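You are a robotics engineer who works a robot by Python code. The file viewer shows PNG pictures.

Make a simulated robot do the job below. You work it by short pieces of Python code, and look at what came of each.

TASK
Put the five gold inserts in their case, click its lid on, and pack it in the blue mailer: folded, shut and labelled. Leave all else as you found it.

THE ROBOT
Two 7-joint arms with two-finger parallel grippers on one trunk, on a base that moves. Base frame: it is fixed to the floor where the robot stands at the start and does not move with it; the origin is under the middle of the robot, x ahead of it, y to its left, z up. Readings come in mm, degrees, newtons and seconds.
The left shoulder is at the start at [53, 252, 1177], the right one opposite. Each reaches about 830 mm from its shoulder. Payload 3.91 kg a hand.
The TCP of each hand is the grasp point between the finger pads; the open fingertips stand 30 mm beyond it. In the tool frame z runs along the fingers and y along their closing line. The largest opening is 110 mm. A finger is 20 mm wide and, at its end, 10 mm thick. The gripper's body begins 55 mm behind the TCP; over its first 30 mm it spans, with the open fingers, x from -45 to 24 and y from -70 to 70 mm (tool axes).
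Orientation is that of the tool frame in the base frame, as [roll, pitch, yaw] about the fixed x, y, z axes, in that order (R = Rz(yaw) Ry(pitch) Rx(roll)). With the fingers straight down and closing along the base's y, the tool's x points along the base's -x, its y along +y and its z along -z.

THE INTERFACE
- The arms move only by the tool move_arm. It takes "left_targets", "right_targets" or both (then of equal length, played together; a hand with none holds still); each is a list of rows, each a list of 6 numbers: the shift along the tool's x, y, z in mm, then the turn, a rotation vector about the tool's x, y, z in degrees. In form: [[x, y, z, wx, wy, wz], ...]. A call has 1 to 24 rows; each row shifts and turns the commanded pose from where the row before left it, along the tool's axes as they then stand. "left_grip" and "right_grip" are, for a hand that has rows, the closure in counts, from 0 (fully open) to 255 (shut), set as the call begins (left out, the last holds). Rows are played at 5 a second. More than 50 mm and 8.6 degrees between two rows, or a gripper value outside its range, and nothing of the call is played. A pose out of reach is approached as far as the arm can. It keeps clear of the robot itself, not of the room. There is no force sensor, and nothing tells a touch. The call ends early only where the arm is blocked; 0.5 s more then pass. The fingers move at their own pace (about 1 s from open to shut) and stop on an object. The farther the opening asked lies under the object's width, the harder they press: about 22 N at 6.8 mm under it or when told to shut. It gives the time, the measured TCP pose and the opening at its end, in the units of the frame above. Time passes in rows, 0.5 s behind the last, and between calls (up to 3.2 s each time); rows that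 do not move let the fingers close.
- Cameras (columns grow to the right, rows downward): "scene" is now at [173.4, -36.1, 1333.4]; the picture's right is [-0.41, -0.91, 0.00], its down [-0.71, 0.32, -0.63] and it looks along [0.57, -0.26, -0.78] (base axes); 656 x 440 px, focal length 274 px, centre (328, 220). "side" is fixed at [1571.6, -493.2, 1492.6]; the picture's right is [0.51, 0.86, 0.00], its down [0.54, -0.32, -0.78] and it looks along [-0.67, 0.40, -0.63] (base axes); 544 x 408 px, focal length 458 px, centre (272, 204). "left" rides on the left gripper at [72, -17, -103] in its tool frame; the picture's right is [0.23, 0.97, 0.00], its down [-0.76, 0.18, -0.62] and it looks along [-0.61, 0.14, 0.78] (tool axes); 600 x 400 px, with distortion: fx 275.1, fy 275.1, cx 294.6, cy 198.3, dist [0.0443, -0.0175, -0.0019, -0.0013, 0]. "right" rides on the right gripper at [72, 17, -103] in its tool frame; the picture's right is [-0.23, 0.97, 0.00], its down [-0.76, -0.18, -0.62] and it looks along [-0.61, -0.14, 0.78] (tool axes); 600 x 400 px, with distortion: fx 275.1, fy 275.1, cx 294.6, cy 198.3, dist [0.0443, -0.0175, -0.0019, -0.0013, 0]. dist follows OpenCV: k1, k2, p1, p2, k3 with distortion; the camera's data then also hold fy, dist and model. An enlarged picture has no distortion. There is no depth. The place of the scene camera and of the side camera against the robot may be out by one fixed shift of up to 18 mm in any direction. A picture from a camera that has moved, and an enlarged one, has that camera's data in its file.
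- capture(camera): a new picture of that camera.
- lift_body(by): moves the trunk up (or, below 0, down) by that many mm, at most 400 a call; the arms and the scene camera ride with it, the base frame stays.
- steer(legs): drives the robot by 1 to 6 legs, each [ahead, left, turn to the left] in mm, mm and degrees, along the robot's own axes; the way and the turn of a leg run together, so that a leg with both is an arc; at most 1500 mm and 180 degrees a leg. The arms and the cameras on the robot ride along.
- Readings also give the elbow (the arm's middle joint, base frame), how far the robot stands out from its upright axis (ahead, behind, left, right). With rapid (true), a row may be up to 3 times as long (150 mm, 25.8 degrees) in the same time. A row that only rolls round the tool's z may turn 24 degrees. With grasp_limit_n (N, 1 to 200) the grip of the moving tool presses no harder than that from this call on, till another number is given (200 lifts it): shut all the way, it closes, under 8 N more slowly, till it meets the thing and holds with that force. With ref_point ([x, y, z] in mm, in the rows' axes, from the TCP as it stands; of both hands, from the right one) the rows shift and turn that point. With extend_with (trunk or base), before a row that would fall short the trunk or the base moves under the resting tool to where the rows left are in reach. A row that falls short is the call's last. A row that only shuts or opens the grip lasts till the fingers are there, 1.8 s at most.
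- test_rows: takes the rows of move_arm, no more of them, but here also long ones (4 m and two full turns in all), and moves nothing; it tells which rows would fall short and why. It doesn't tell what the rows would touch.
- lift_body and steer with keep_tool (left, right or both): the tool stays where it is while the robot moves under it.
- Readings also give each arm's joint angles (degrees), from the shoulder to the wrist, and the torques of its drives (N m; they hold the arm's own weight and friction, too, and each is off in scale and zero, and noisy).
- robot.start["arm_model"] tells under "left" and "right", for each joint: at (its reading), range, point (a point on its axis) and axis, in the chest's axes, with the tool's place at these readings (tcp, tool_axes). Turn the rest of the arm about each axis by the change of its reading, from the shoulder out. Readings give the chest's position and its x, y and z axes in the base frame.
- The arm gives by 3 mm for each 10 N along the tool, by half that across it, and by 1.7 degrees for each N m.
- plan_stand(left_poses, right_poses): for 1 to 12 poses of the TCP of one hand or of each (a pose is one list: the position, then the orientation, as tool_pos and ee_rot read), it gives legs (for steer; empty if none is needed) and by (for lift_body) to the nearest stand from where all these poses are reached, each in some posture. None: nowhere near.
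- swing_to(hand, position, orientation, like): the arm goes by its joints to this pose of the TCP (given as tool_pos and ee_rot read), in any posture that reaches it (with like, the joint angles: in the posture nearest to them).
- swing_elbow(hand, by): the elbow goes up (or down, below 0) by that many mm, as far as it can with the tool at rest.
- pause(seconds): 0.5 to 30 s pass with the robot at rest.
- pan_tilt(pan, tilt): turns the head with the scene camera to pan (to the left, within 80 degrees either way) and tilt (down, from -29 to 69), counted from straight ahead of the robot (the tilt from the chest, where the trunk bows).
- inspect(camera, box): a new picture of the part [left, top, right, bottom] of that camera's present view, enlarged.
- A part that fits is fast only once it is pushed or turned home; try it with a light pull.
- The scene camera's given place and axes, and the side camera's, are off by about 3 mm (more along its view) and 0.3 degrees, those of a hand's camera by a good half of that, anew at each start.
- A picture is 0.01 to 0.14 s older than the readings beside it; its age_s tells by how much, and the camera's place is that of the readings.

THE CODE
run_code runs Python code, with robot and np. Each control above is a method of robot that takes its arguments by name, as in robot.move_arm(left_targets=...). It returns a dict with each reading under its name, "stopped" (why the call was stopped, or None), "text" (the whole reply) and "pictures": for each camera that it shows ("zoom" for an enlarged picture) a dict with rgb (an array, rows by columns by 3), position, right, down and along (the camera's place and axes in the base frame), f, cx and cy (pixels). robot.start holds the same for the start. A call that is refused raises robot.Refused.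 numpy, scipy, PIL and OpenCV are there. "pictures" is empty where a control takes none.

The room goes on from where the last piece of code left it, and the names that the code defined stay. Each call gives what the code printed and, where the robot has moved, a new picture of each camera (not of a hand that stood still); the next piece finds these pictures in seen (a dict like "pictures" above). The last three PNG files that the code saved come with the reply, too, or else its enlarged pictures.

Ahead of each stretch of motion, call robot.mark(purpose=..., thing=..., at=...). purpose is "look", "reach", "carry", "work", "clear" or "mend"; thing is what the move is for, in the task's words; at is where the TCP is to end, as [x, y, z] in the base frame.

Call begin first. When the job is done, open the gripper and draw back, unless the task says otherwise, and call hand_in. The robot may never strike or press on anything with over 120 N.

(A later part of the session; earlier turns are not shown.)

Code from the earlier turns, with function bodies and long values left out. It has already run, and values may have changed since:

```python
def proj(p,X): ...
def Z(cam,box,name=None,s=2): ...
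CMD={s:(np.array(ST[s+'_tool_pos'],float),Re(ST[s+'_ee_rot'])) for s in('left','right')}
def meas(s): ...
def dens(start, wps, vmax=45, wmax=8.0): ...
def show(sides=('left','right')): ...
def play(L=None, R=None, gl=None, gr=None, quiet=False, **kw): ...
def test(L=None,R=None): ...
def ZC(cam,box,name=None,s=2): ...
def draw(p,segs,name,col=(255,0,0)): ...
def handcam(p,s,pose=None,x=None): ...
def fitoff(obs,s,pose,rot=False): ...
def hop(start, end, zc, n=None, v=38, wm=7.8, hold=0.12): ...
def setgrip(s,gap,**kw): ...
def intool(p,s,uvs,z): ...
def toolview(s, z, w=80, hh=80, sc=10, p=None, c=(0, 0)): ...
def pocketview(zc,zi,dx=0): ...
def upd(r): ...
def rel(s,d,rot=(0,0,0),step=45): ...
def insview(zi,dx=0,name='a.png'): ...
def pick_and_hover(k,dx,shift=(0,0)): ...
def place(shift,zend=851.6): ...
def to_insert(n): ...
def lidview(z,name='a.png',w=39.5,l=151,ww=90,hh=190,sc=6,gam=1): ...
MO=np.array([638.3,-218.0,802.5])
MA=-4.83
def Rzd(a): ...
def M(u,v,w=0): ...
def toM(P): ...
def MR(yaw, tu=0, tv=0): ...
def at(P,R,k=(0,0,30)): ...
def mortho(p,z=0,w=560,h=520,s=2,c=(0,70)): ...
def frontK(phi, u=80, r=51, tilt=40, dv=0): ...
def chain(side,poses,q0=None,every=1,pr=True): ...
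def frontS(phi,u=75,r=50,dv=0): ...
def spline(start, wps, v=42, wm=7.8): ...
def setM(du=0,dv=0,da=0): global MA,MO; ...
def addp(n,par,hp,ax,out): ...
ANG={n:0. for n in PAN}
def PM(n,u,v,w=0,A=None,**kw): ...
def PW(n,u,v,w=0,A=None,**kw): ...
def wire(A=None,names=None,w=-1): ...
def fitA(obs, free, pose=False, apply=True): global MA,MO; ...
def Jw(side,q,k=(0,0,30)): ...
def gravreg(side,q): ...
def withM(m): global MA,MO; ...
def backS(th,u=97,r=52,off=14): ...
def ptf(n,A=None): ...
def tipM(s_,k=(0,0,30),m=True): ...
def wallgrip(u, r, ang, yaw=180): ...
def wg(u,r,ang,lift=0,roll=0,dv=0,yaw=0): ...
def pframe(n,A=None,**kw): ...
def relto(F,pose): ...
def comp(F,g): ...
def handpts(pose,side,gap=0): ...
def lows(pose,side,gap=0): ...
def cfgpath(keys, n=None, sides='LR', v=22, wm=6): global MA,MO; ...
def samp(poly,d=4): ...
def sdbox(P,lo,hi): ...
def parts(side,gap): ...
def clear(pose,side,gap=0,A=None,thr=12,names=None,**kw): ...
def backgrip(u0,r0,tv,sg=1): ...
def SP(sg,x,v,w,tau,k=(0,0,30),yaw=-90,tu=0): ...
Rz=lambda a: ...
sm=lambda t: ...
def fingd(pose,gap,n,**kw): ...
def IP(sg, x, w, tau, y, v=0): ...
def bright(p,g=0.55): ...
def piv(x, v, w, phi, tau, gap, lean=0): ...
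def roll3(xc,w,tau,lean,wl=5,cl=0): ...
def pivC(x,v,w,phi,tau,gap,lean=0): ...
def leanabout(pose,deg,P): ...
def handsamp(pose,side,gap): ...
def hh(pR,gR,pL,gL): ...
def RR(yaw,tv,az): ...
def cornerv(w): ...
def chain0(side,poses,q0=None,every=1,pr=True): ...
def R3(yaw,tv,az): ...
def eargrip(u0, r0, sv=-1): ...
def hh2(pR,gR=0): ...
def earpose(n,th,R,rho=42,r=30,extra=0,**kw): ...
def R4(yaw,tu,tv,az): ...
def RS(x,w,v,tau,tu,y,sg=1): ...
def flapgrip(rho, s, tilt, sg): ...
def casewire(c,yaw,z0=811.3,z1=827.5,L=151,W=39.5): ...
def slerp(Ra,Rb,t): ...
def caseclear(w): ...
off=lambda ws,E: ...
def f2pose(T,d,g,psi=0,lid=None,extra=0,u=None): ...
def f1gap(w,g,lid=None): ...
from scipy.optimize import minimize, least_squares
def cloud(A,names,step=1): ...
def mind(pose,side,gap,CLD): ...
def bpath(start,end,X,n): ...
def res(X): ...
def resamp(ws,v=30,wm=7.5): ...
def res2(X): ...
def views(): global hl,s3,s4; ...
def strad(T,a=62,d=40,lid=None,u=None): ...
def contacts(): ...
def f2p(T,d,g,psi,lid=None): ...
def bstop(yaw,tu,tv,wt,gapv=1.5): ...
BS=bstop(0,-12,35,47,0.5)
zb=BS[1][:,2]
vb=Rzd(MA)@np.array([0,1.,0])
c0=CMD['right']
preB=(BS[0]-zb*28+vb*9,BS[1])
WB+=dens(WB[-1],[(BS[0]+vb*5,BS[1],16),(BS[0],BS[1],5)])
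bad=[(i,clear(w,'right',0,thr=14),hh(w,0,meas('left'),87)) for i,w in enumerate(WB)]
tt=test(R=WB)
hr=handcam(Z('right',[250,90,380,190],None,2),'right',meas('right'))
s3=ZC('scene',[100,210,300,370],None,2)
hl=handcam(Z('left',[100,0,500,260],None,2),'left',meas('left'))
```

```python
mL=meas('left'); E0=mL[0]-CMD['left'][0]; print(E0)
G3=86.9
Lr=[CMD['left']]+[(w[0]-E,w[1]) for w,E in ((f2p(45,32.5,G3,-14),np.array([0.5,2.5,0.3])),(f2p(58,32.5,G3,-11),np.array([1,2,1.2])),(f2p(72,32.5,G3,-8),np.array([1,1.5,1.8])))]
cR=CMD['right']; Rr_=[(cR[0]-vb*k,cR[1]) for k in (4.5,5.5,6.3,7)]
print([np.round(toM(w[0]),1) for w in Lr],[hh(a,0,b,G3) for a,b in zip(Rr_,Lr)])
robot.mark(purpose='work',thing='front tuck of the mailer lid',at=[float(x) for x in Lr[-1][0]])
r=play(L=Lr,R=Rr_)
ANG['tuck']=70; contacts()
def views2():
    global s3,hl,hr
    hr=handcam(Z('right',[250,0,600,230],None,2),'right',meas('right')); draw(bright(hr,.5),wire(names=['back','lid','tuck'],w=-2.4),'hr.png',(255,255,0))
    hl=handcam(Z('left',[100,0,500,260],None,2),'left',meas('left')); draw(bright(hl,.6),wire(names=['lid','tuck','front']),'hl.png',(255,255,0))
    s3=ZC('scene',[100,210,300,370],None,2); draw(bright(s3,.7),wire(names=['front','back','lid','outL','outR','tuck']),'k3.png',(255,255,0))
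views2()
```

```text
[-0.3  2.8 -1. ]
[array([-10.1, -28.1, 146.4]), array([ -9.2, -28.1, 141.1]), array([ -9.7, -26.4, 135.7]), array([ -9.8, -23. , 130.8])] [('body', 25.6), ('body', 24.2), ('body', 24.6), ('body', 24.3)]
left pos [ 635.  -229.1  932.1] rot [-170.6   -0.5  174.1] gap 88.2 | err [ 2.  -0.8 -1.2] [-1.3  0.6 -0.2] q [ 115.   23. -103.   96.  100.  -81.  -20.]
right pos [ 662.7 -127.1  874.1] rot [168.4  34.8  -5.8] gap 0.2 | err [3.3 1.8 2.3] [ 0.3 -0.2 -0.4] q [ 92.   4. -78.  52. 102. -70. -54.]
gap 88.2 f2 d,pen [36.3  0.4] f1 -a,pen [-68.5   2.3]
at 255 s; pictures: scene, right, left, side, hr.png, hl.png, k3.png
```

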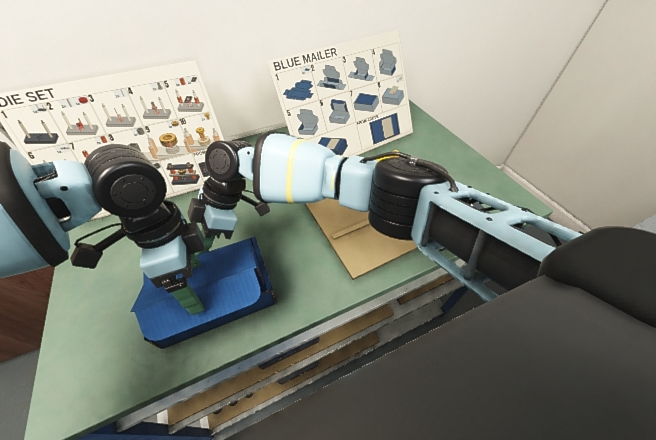

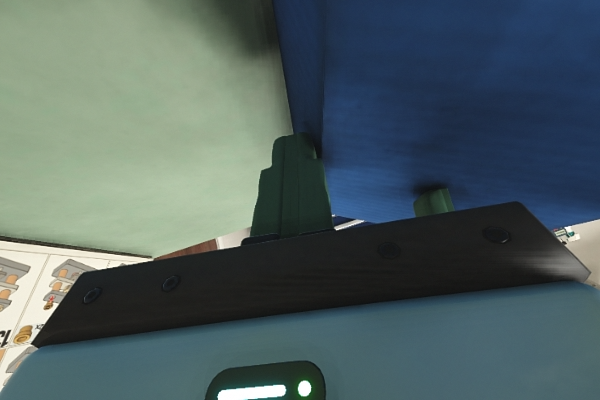

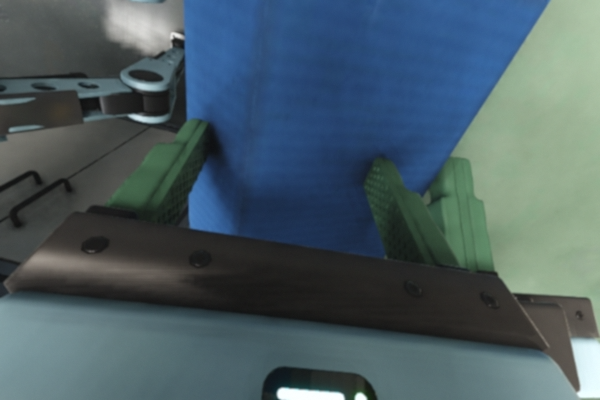

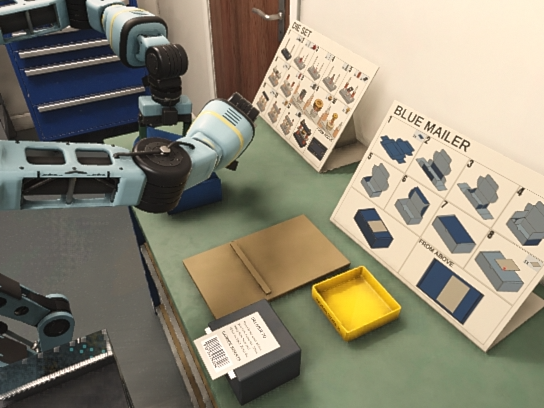

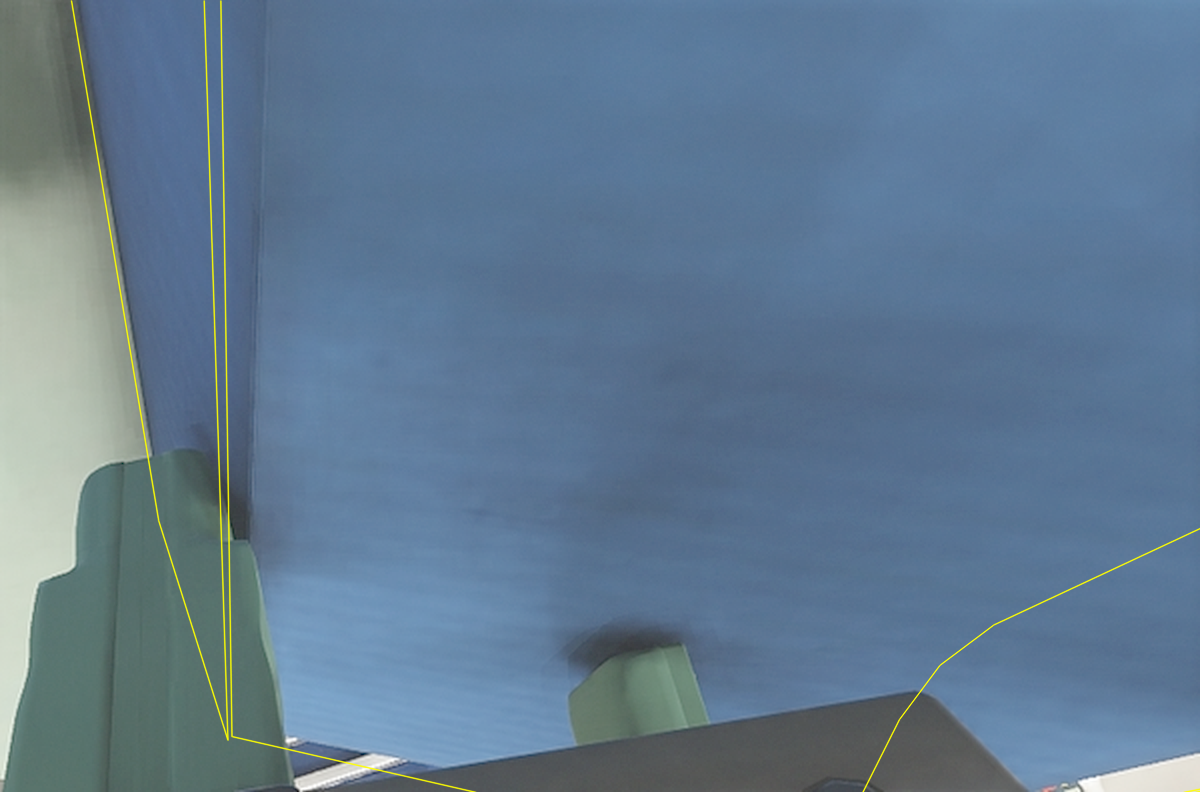

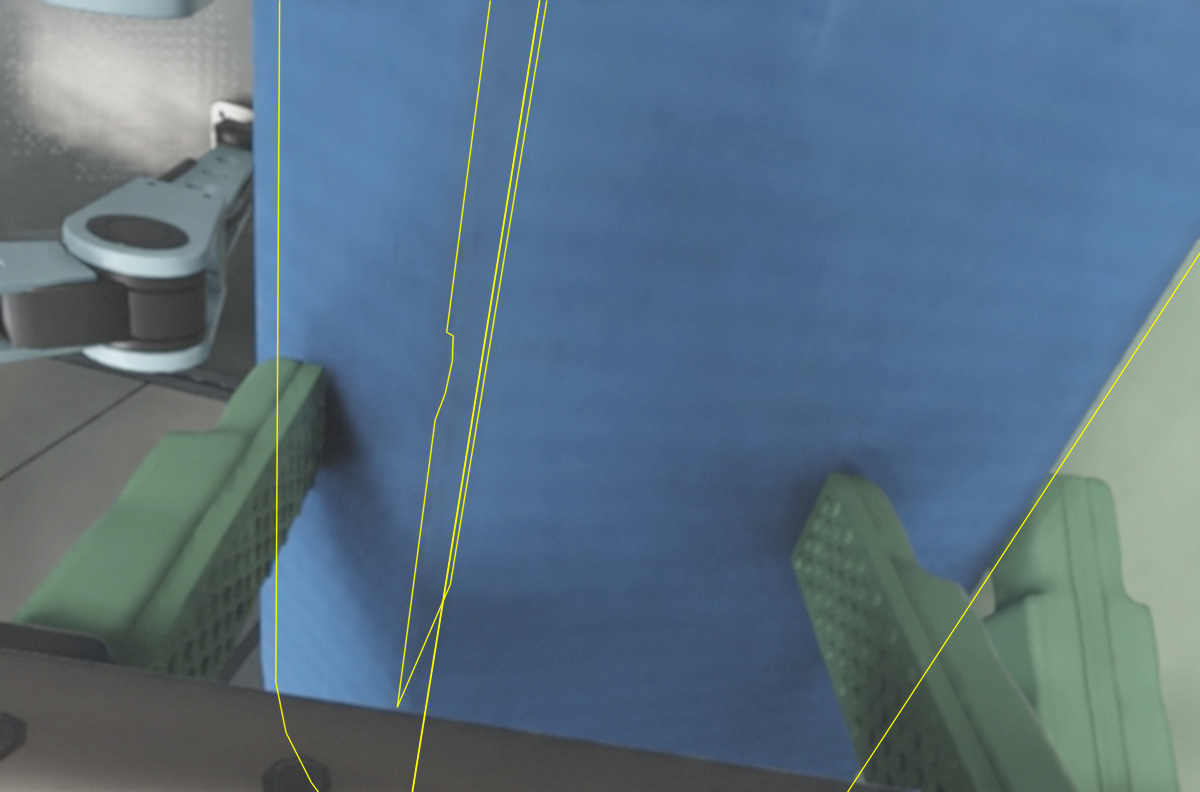

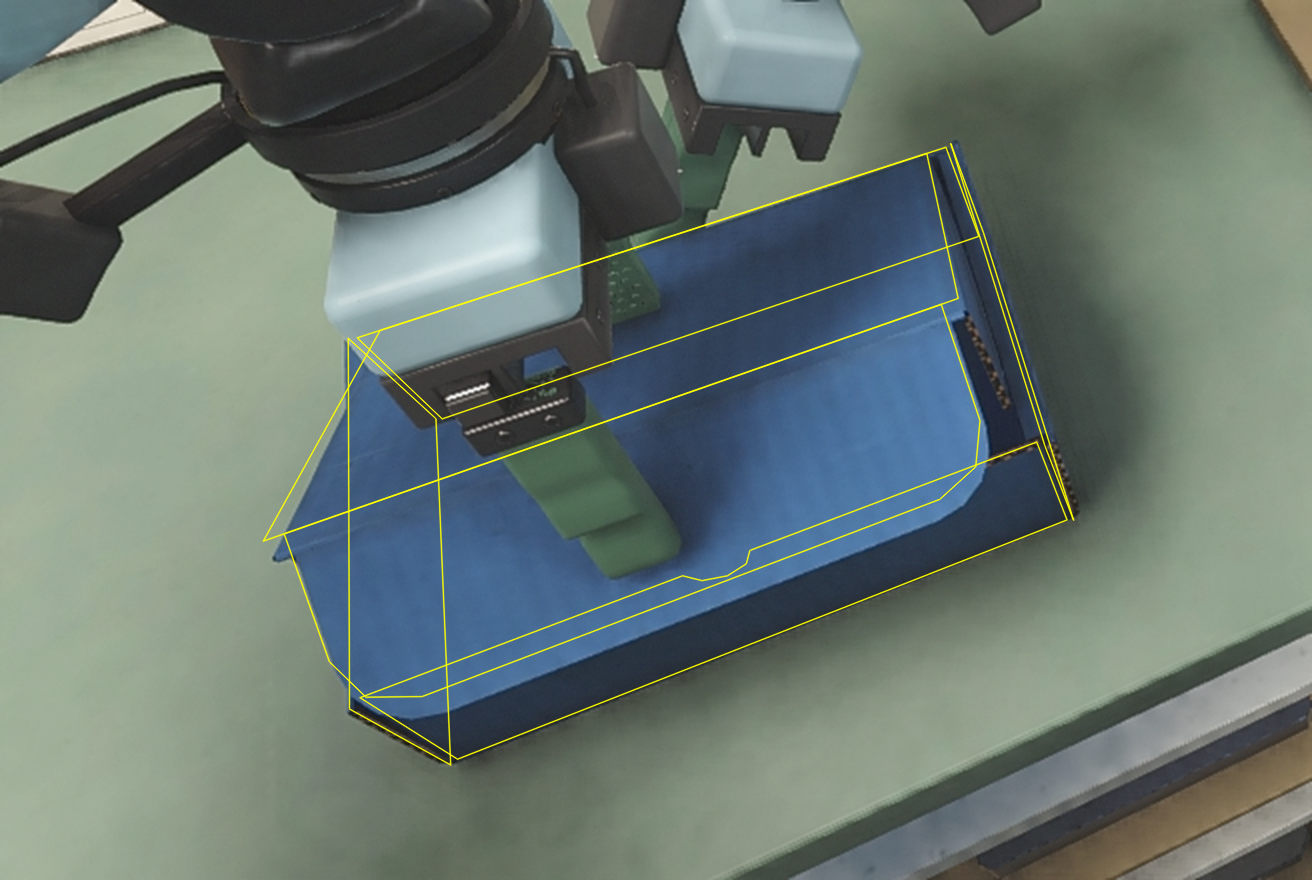

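```python
def fitLT(corners,tipline,extra=()):
    # corners: fitA style; tipline: (pic,(px,py)) points on the tuck's outer tip edge
    def res(x):
        global MO,MA
        A=dict(ANG,lid=x[0],tuck=x[1]); withM(m0); setM(*x[2:5]); r=[]
        for p,n,uv,px in corners:
            P=PW(n,*uv,A); r+=list((proj(p,P)[0]-px)*np.dot(P-p['position'],p['along'])/p['f'])
        for p,px in tipline:
            P=[PW('tuck',u,315.5,-2.4,A) for u in(-70,70)]; a,b=proj(p,np.array(P)); t=(b-a)/np.linalg.norm(b-a); q=np.array(px)-a
            r.append((t[0]*q[1]-t[1]*q[0])*np.dot(P[0]/2+P[1]/2-p['position'],p['along'])/p['f'])
        return np.r_[r,0.15*np.array(x[2:5])]
    m0=(MO.copy(),MA); s_=least_squares(res,[ANG['lid'],ANG['tuck'],0,0,0]); r=res(s_.x); ANG['lid'],ANG['tuck']=s_.x[:2]
    print(np.round(s_.x,1),'res',np.round(r,1))
fitLT([(s3,'lid',(-97.8,259,-1.2),(275,558)),(s3,'lid',(97.8,259,-1.2),(966,315)),(s3,'outL',(-172,-67.5,-1.2),(351,711)),(s3,'outR',(172,67.5,-1.2),(953,145)),(s3,'front',(105.3,-129.5,-1.2),(1037,444))],
      [(s3,(600,641)),(s3,(850,551)),(hl,(257,200)),(hl,(262,620))])
contacts(); views2(); print(clear(meas('right'),'right',0,thr=8))
```

```text
[61.9 67.4  0.6 -0.9 -0.1] res [-0.6 -0.8 -0.4 -0.8 -0.2 -0.1  0.1 -0.3  0.6  0.1 -1.8 -0.2  0.4 -0.1  0.1 -0.1 -0. ]
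gap 88.2 f2 d,pen [31.1 -0.4] f1 -a,pen [-69.3  -0.3]
{'tip+:back': -2.8, 'tip-:back': 6.7, 'sh+:back': 4.9, 'tip+:lid': -1.3, 'sh+:lid': 3.6}
at 255 s; pictures: hr.png, hl.png, k3.png
```

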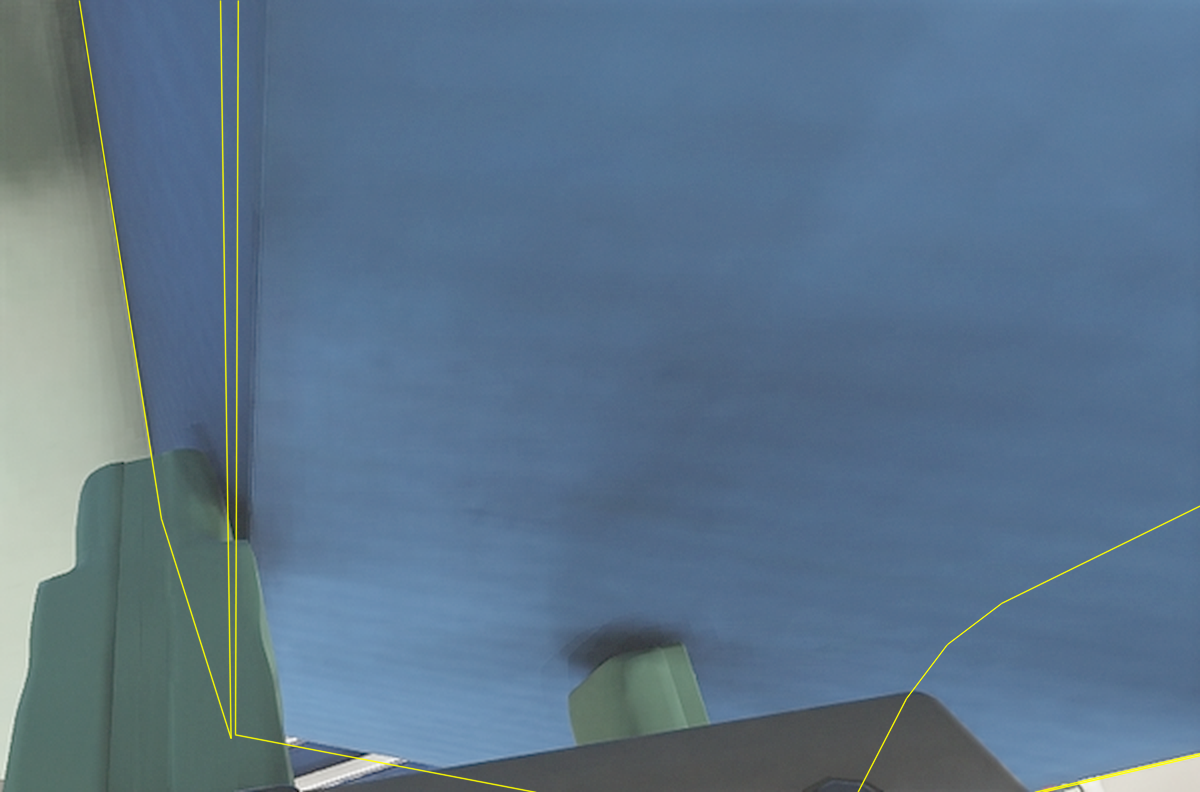

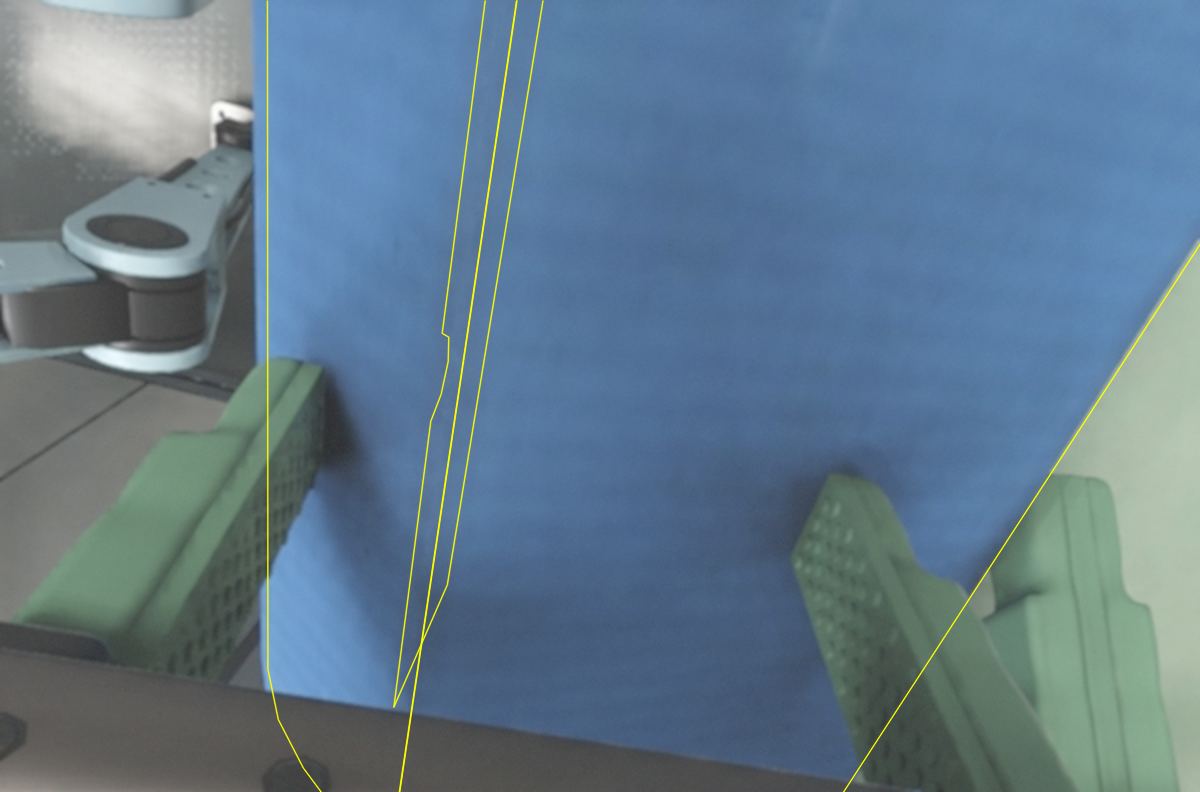

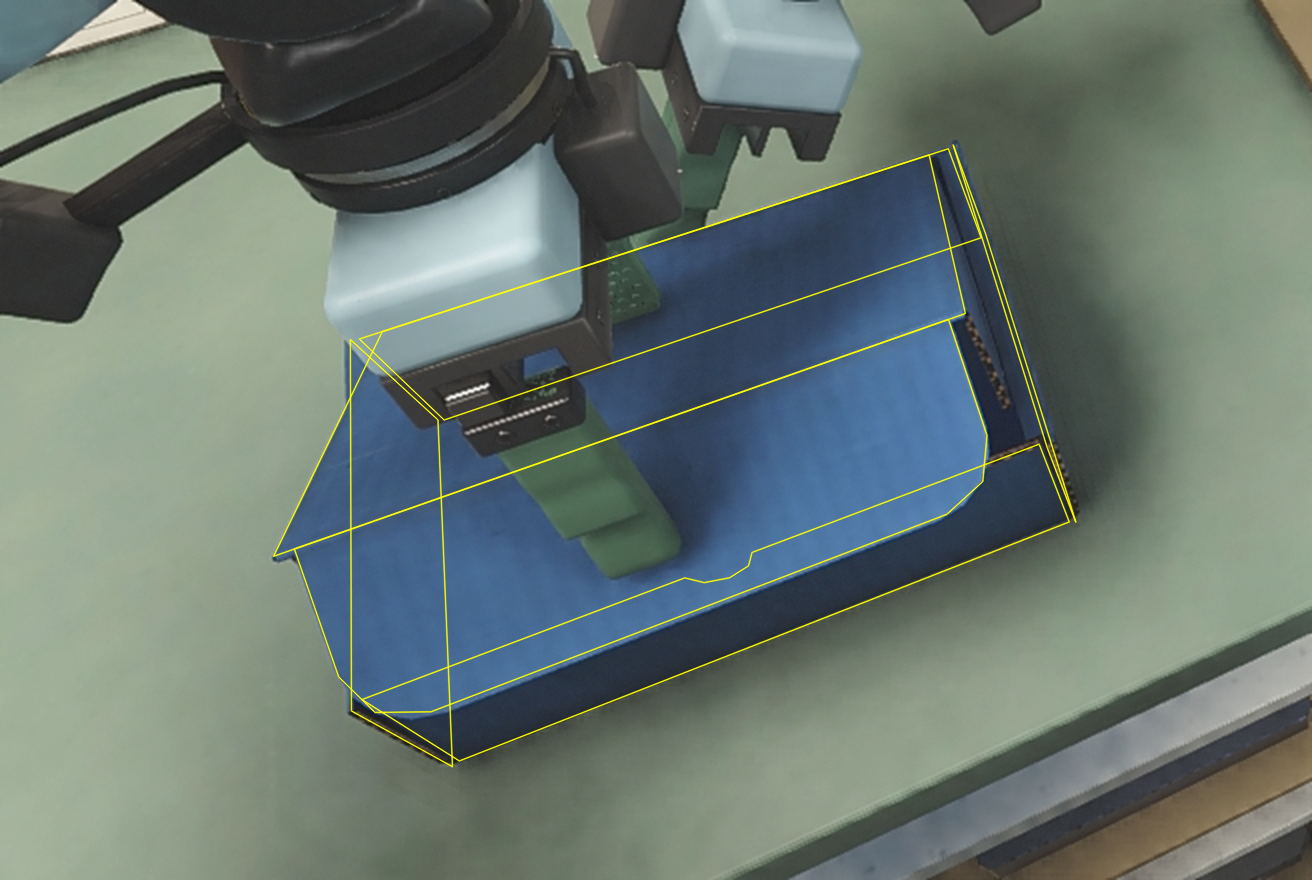

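```python
U0=-8.
def step(T,lid,g,psi,d,E,rot=-1.3,n=1):
    w=f2p(T,d,g,psi,lid); print('plan f1',np.round(f1gap(w,g,lid),1),np.round(toM(w[0]),1),hh(meas('right'),0,w,g))
    c=(w[0]-np.array(E),MR(180,psi-rot,0)); return dens(CMD['left'],[(c[0],c[1],45 if n==1 else np.linalg.norm(c[0]-CMD['left'][0])/n+.01,8.4)])
Lr=step(88,60.5,72,-1.5,31,(2,-2.0,-1.2),rot=-1.4); print(len(Lr))
cR=CMD['right']
r=play(L=Lr,R=[(cR[0]-vb*1.0,cR[1])],gl=70)
ANG['tuck']=88; ANG['lid']=60.5; contacts(); views2()
```

```text
plan f1 [ 2.6 69. ] [ -8.  -25.  131.5] ('body', 25.5)
1
left pos [ 633.7 -229.6  932.4] rot [-178.9   -0.5  174.5] gap 71.3 | err [ 0.6 -0.2 -2.8] [-0.9  0.6  0.2] q [ 117.   24. -106.  103.   92.  -77.  -14.]
right pos [ 662.9 -127.6  874.1] rot [168.4  35.   -5.9] gap 0.2 | err [3.6 2.3 2.3] [ 0.3 -0.  -0.5] q [ 91.   4. -78.  52. 102. -70. -54.]
gap 71.3 f2 d,pen [31.3  2.9] f1 -a,pen [-62.5  -2.3]
at 256 s; pictures: scene, left, side, hr.png, hl.png, k3.png
```

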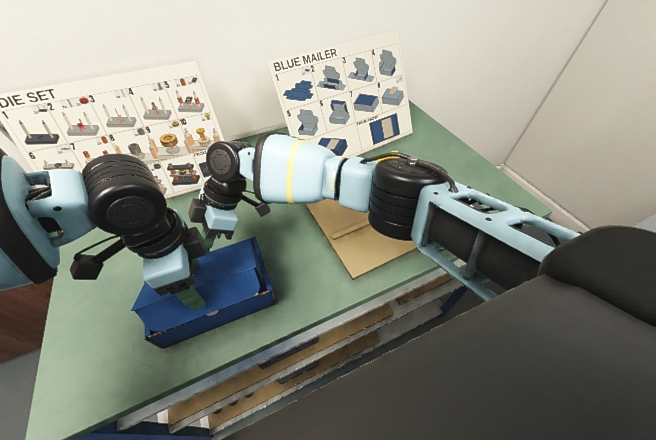

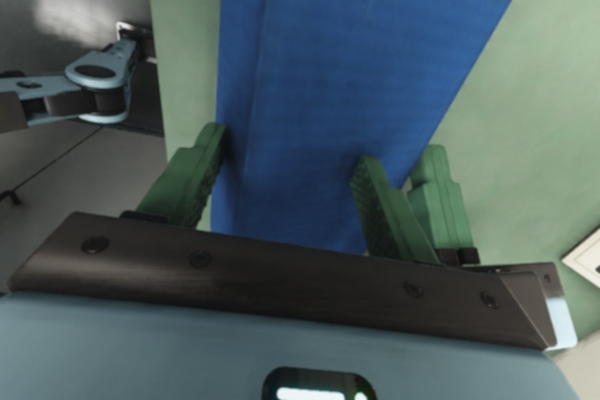

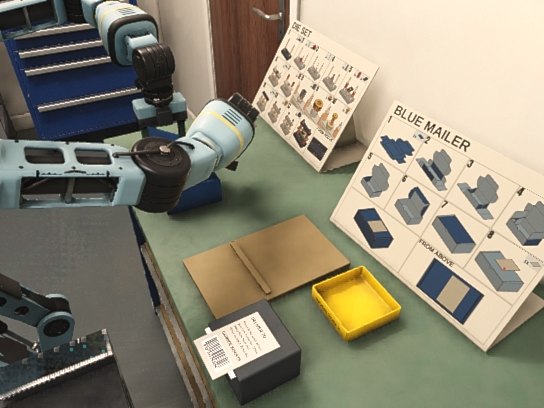

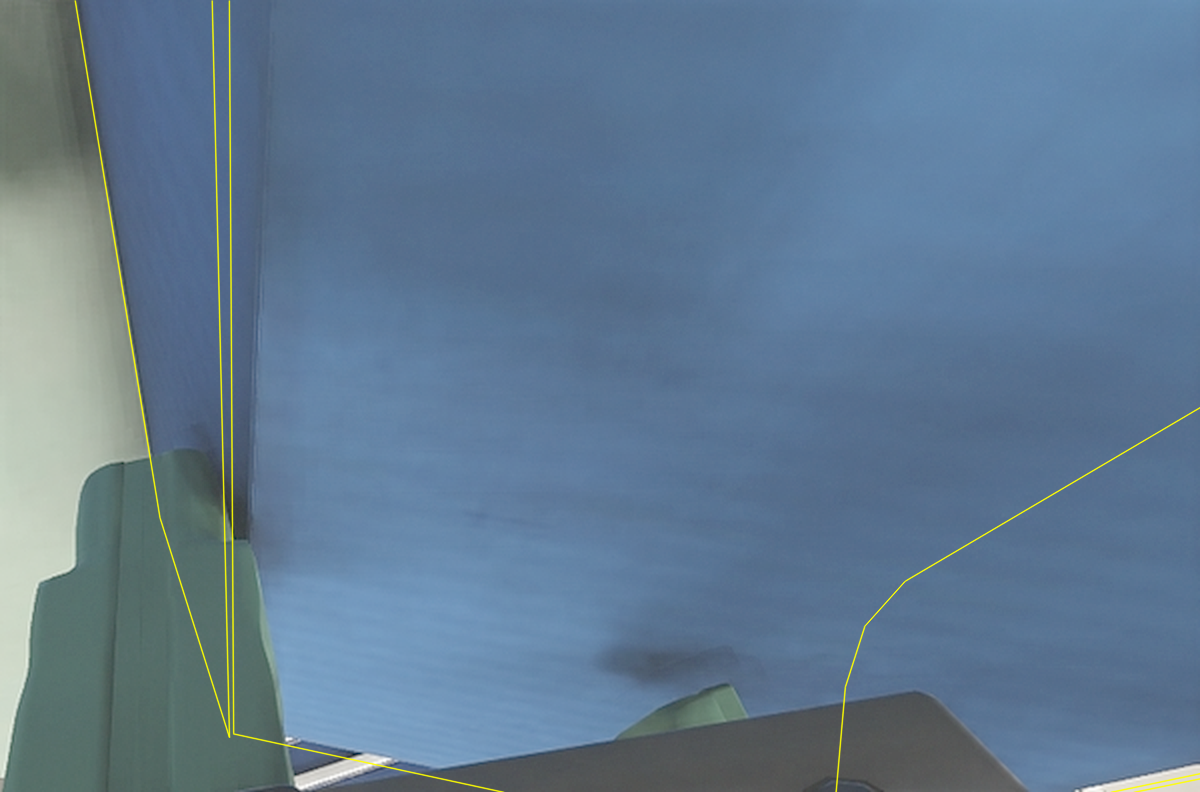

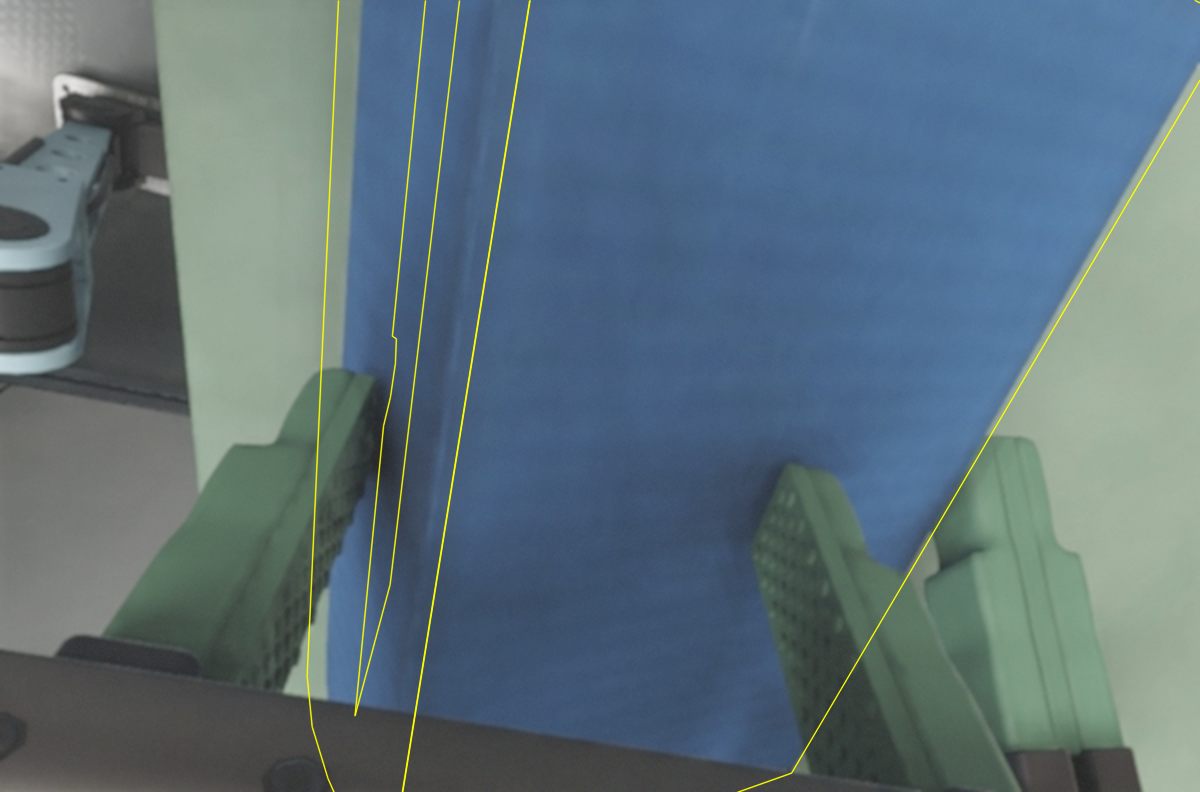

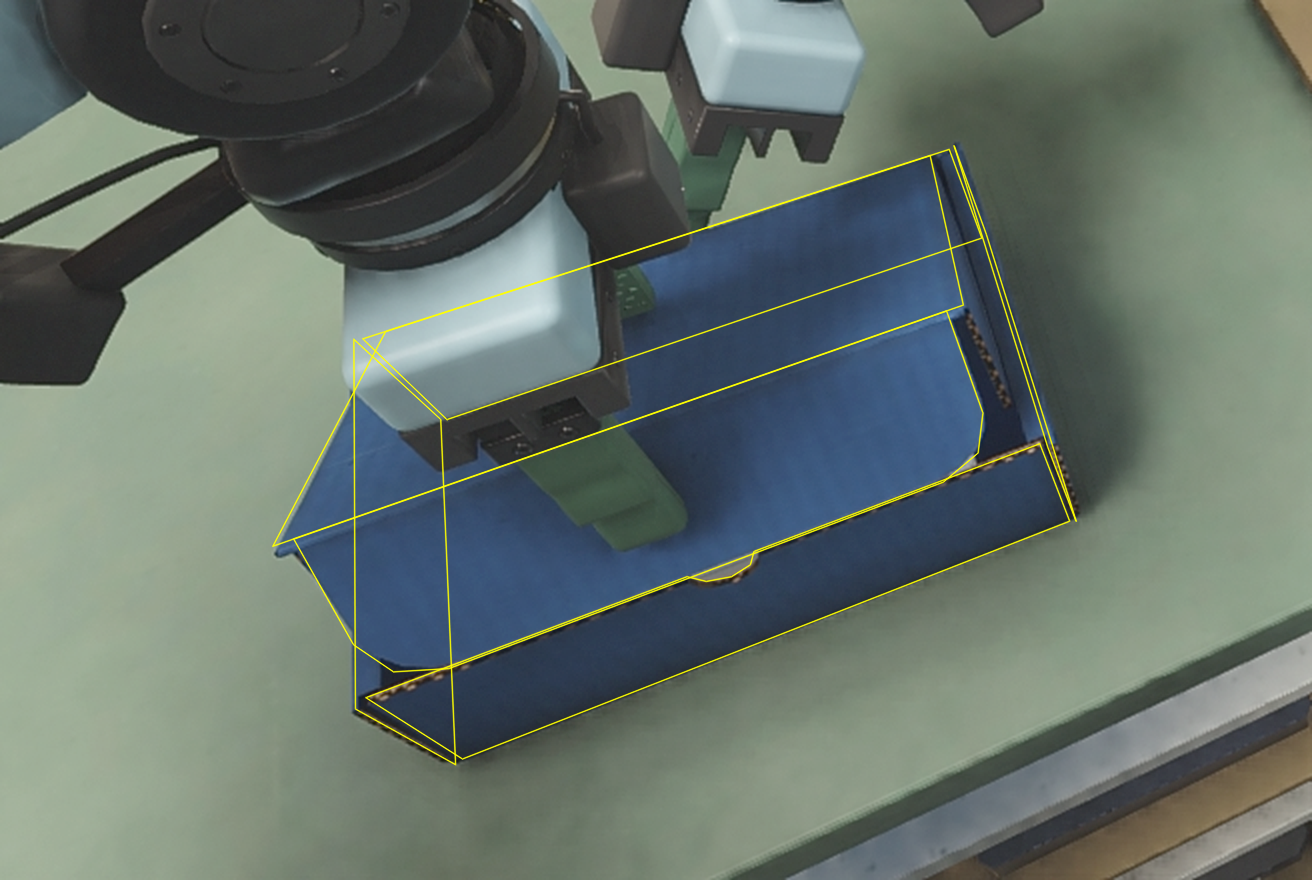

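```python
fitLT([(s3,'lid',(-97.8,259,-1.2),(276,552)),(s3,'lid',(97.8,259,-1.2),(966,312)),(s3,'outL',(-172,-67.5,-1.2),(356,711)),(s3,'outR',(172,67.5,-1.2),(954,146)),(s3,'front',(105.3,-129.5,-1.2),(1039,442))],
      [(s3,(420,667)),(hl,(352,200)),(hl,(330,620))])
contacts()
Lr=step(110,61.3,57,4.5,30,(1.0,-0.3,-2.6),rot=-0.9); print(len(Lr))
r=play(L=Lr,gl=55.7)
ANG['tuck']=110; ANG['lid']=61.3; contacts(); views2()
```

```text
[61.2 94.7  0.1 -0.5  0. ] res [-0.2 -0.3 -0.3 -1.  -0.3 -0.3  0.2 -0.1  0.4  0.9 -1.8  1.  -0.1  0.  -0.1  0. ]
gap 71.3 f2 d,pen [29.6 -0.6] f1 -a,pen [-62.9  -3.3]
plan f1 [ 2.  73.4] [ -8.  -25.2 129. ] ('body', 26.9)
1
left pos [ 634.6 -232.2  932.5] rot [175.7  -0.5 174.4] gap 56.7 | err [ 0.4 -0.4 -1.6] [-1.   0.6  0.1] q [ 118.   25. -107.  107.   86.  -75.   -9.]
gap 56.7 f2 d,pen [29.  -0.3] f1 -a,pen [-55.3  -2.5]
at 257 s; pictures: scene, left, side, hr.png, hl.png, k3.png
```

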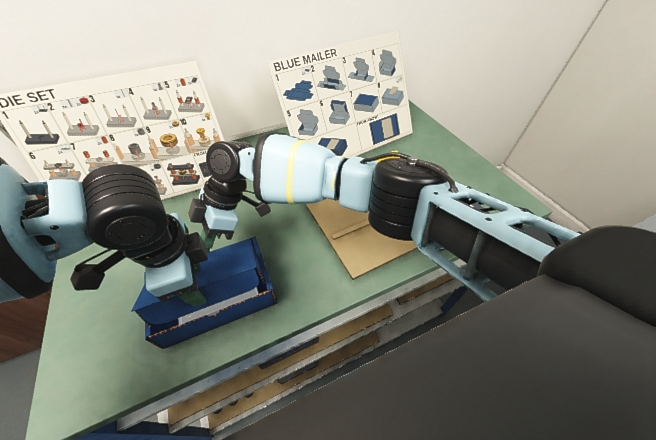

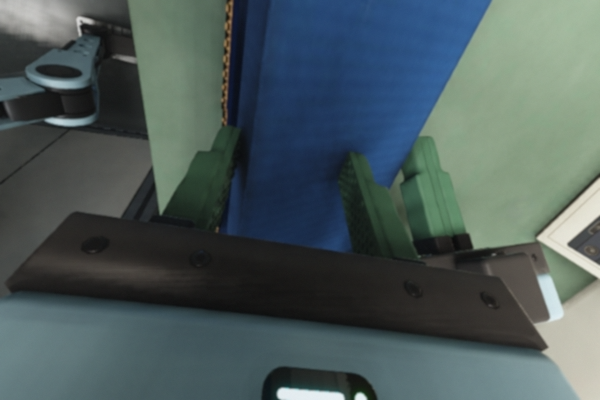

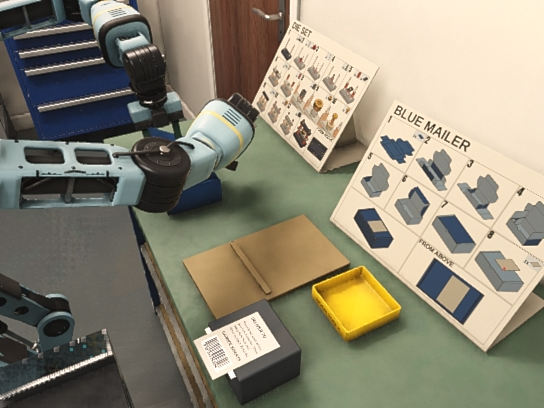

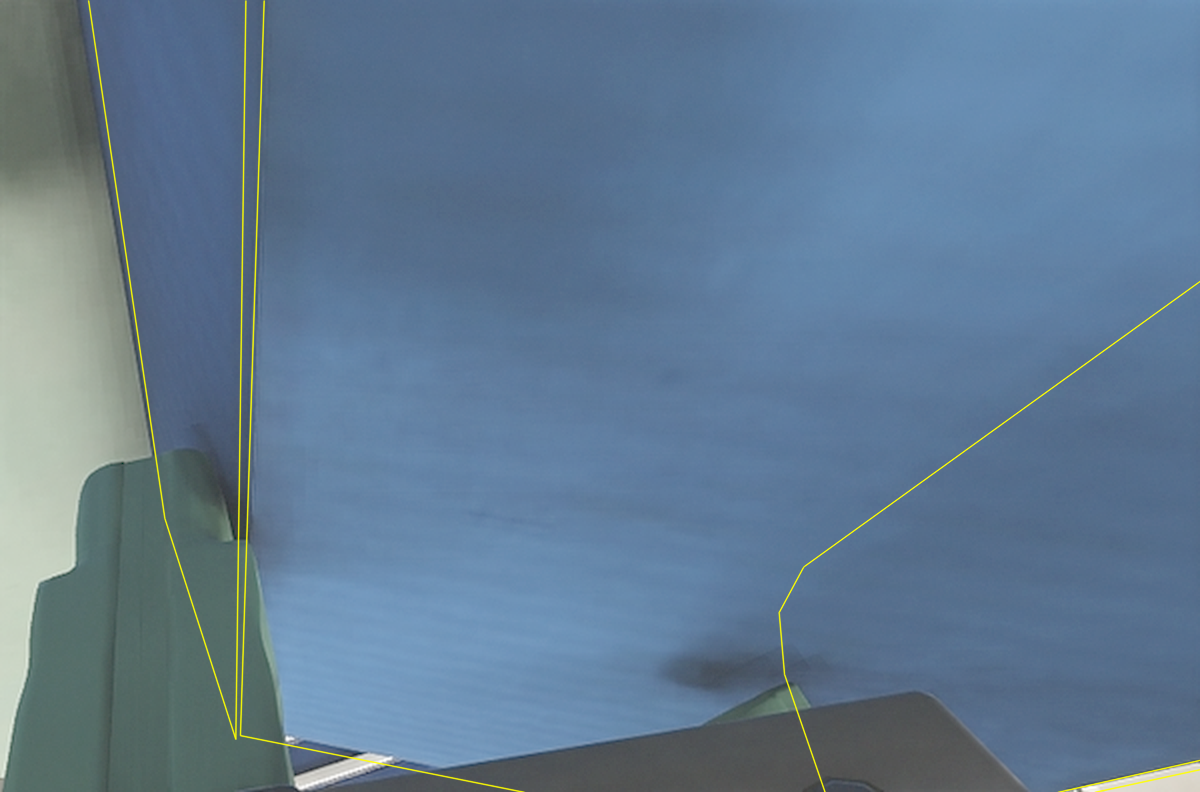

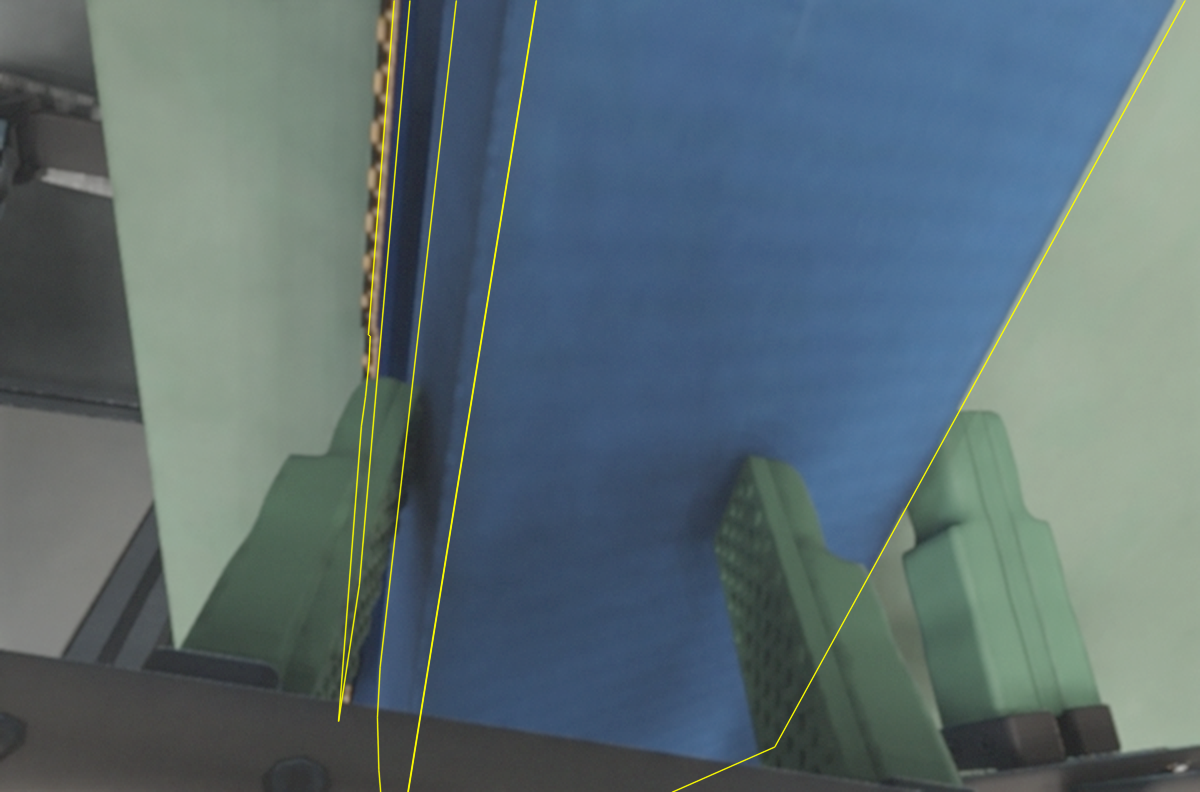

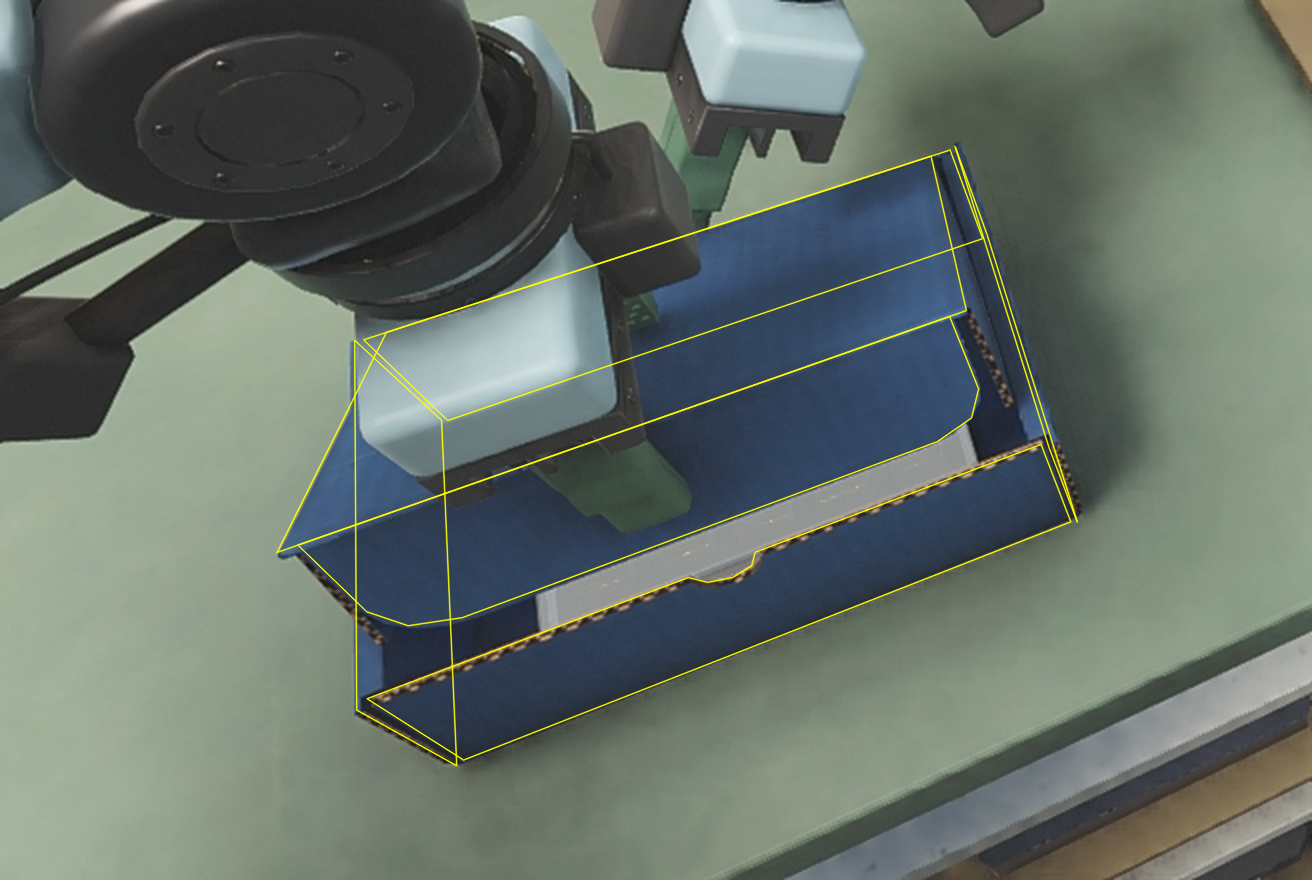

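```python
E=np.array([0.6,-0.2,-1.0]); Lr=[]
for T,l,ps in ((110,65.5,7.5),(109,70,10.8),(107,74,13.8)):
    w=f2p(T,29,56.7,ps,l); A=dict(ANG,tuck=T,lid=l)
    print(np.round(f1gap(w,56.7,l),1),clear(w,'left',56.7,A=A,thr=14,names=['front']),np.round(PM('tuck',0,315.5,-2.4,A),1),hh(meas('right'),0,w,57))
    Lr.append((w[0]-E,MR(180,ps+1.0,0)))
robot.mark(purpose='work',thing='lid of the blue mailer',at=[float(x) for x in Lr[-1][0]])
r=play(L=Lr)
ANG['tuck']=107; ANG['lid']=74; contacts(); views2()
```

```text
[ 1.8 73.4] {} [  0.  -56.1  61.7] ('body', 28.0)
[ 0.6 73.2] {} [  0.  -56.6  52.1] ('body', 31.4)
[-0.5 73.7] {'tip-:front': 5.8} [  0.  -57.6  43.4] ('body', 32.7)
left pos [ 633.4 -243.7  909.7] rot [165.9  -0.4 174.3] gap 56.7 | err [-0.   0.2 -0.6] [-0.7  0.5 -0. ] q [ 117.   26. -110.  115.   71.  -72.    3.]
gap 56.7 f2 d,pen [28.7  0.5] f1 -a,pen [-56.1  -0.2]
at 258 s; pictures: scene, left, side, hr.png, hl.png, k3.png
```

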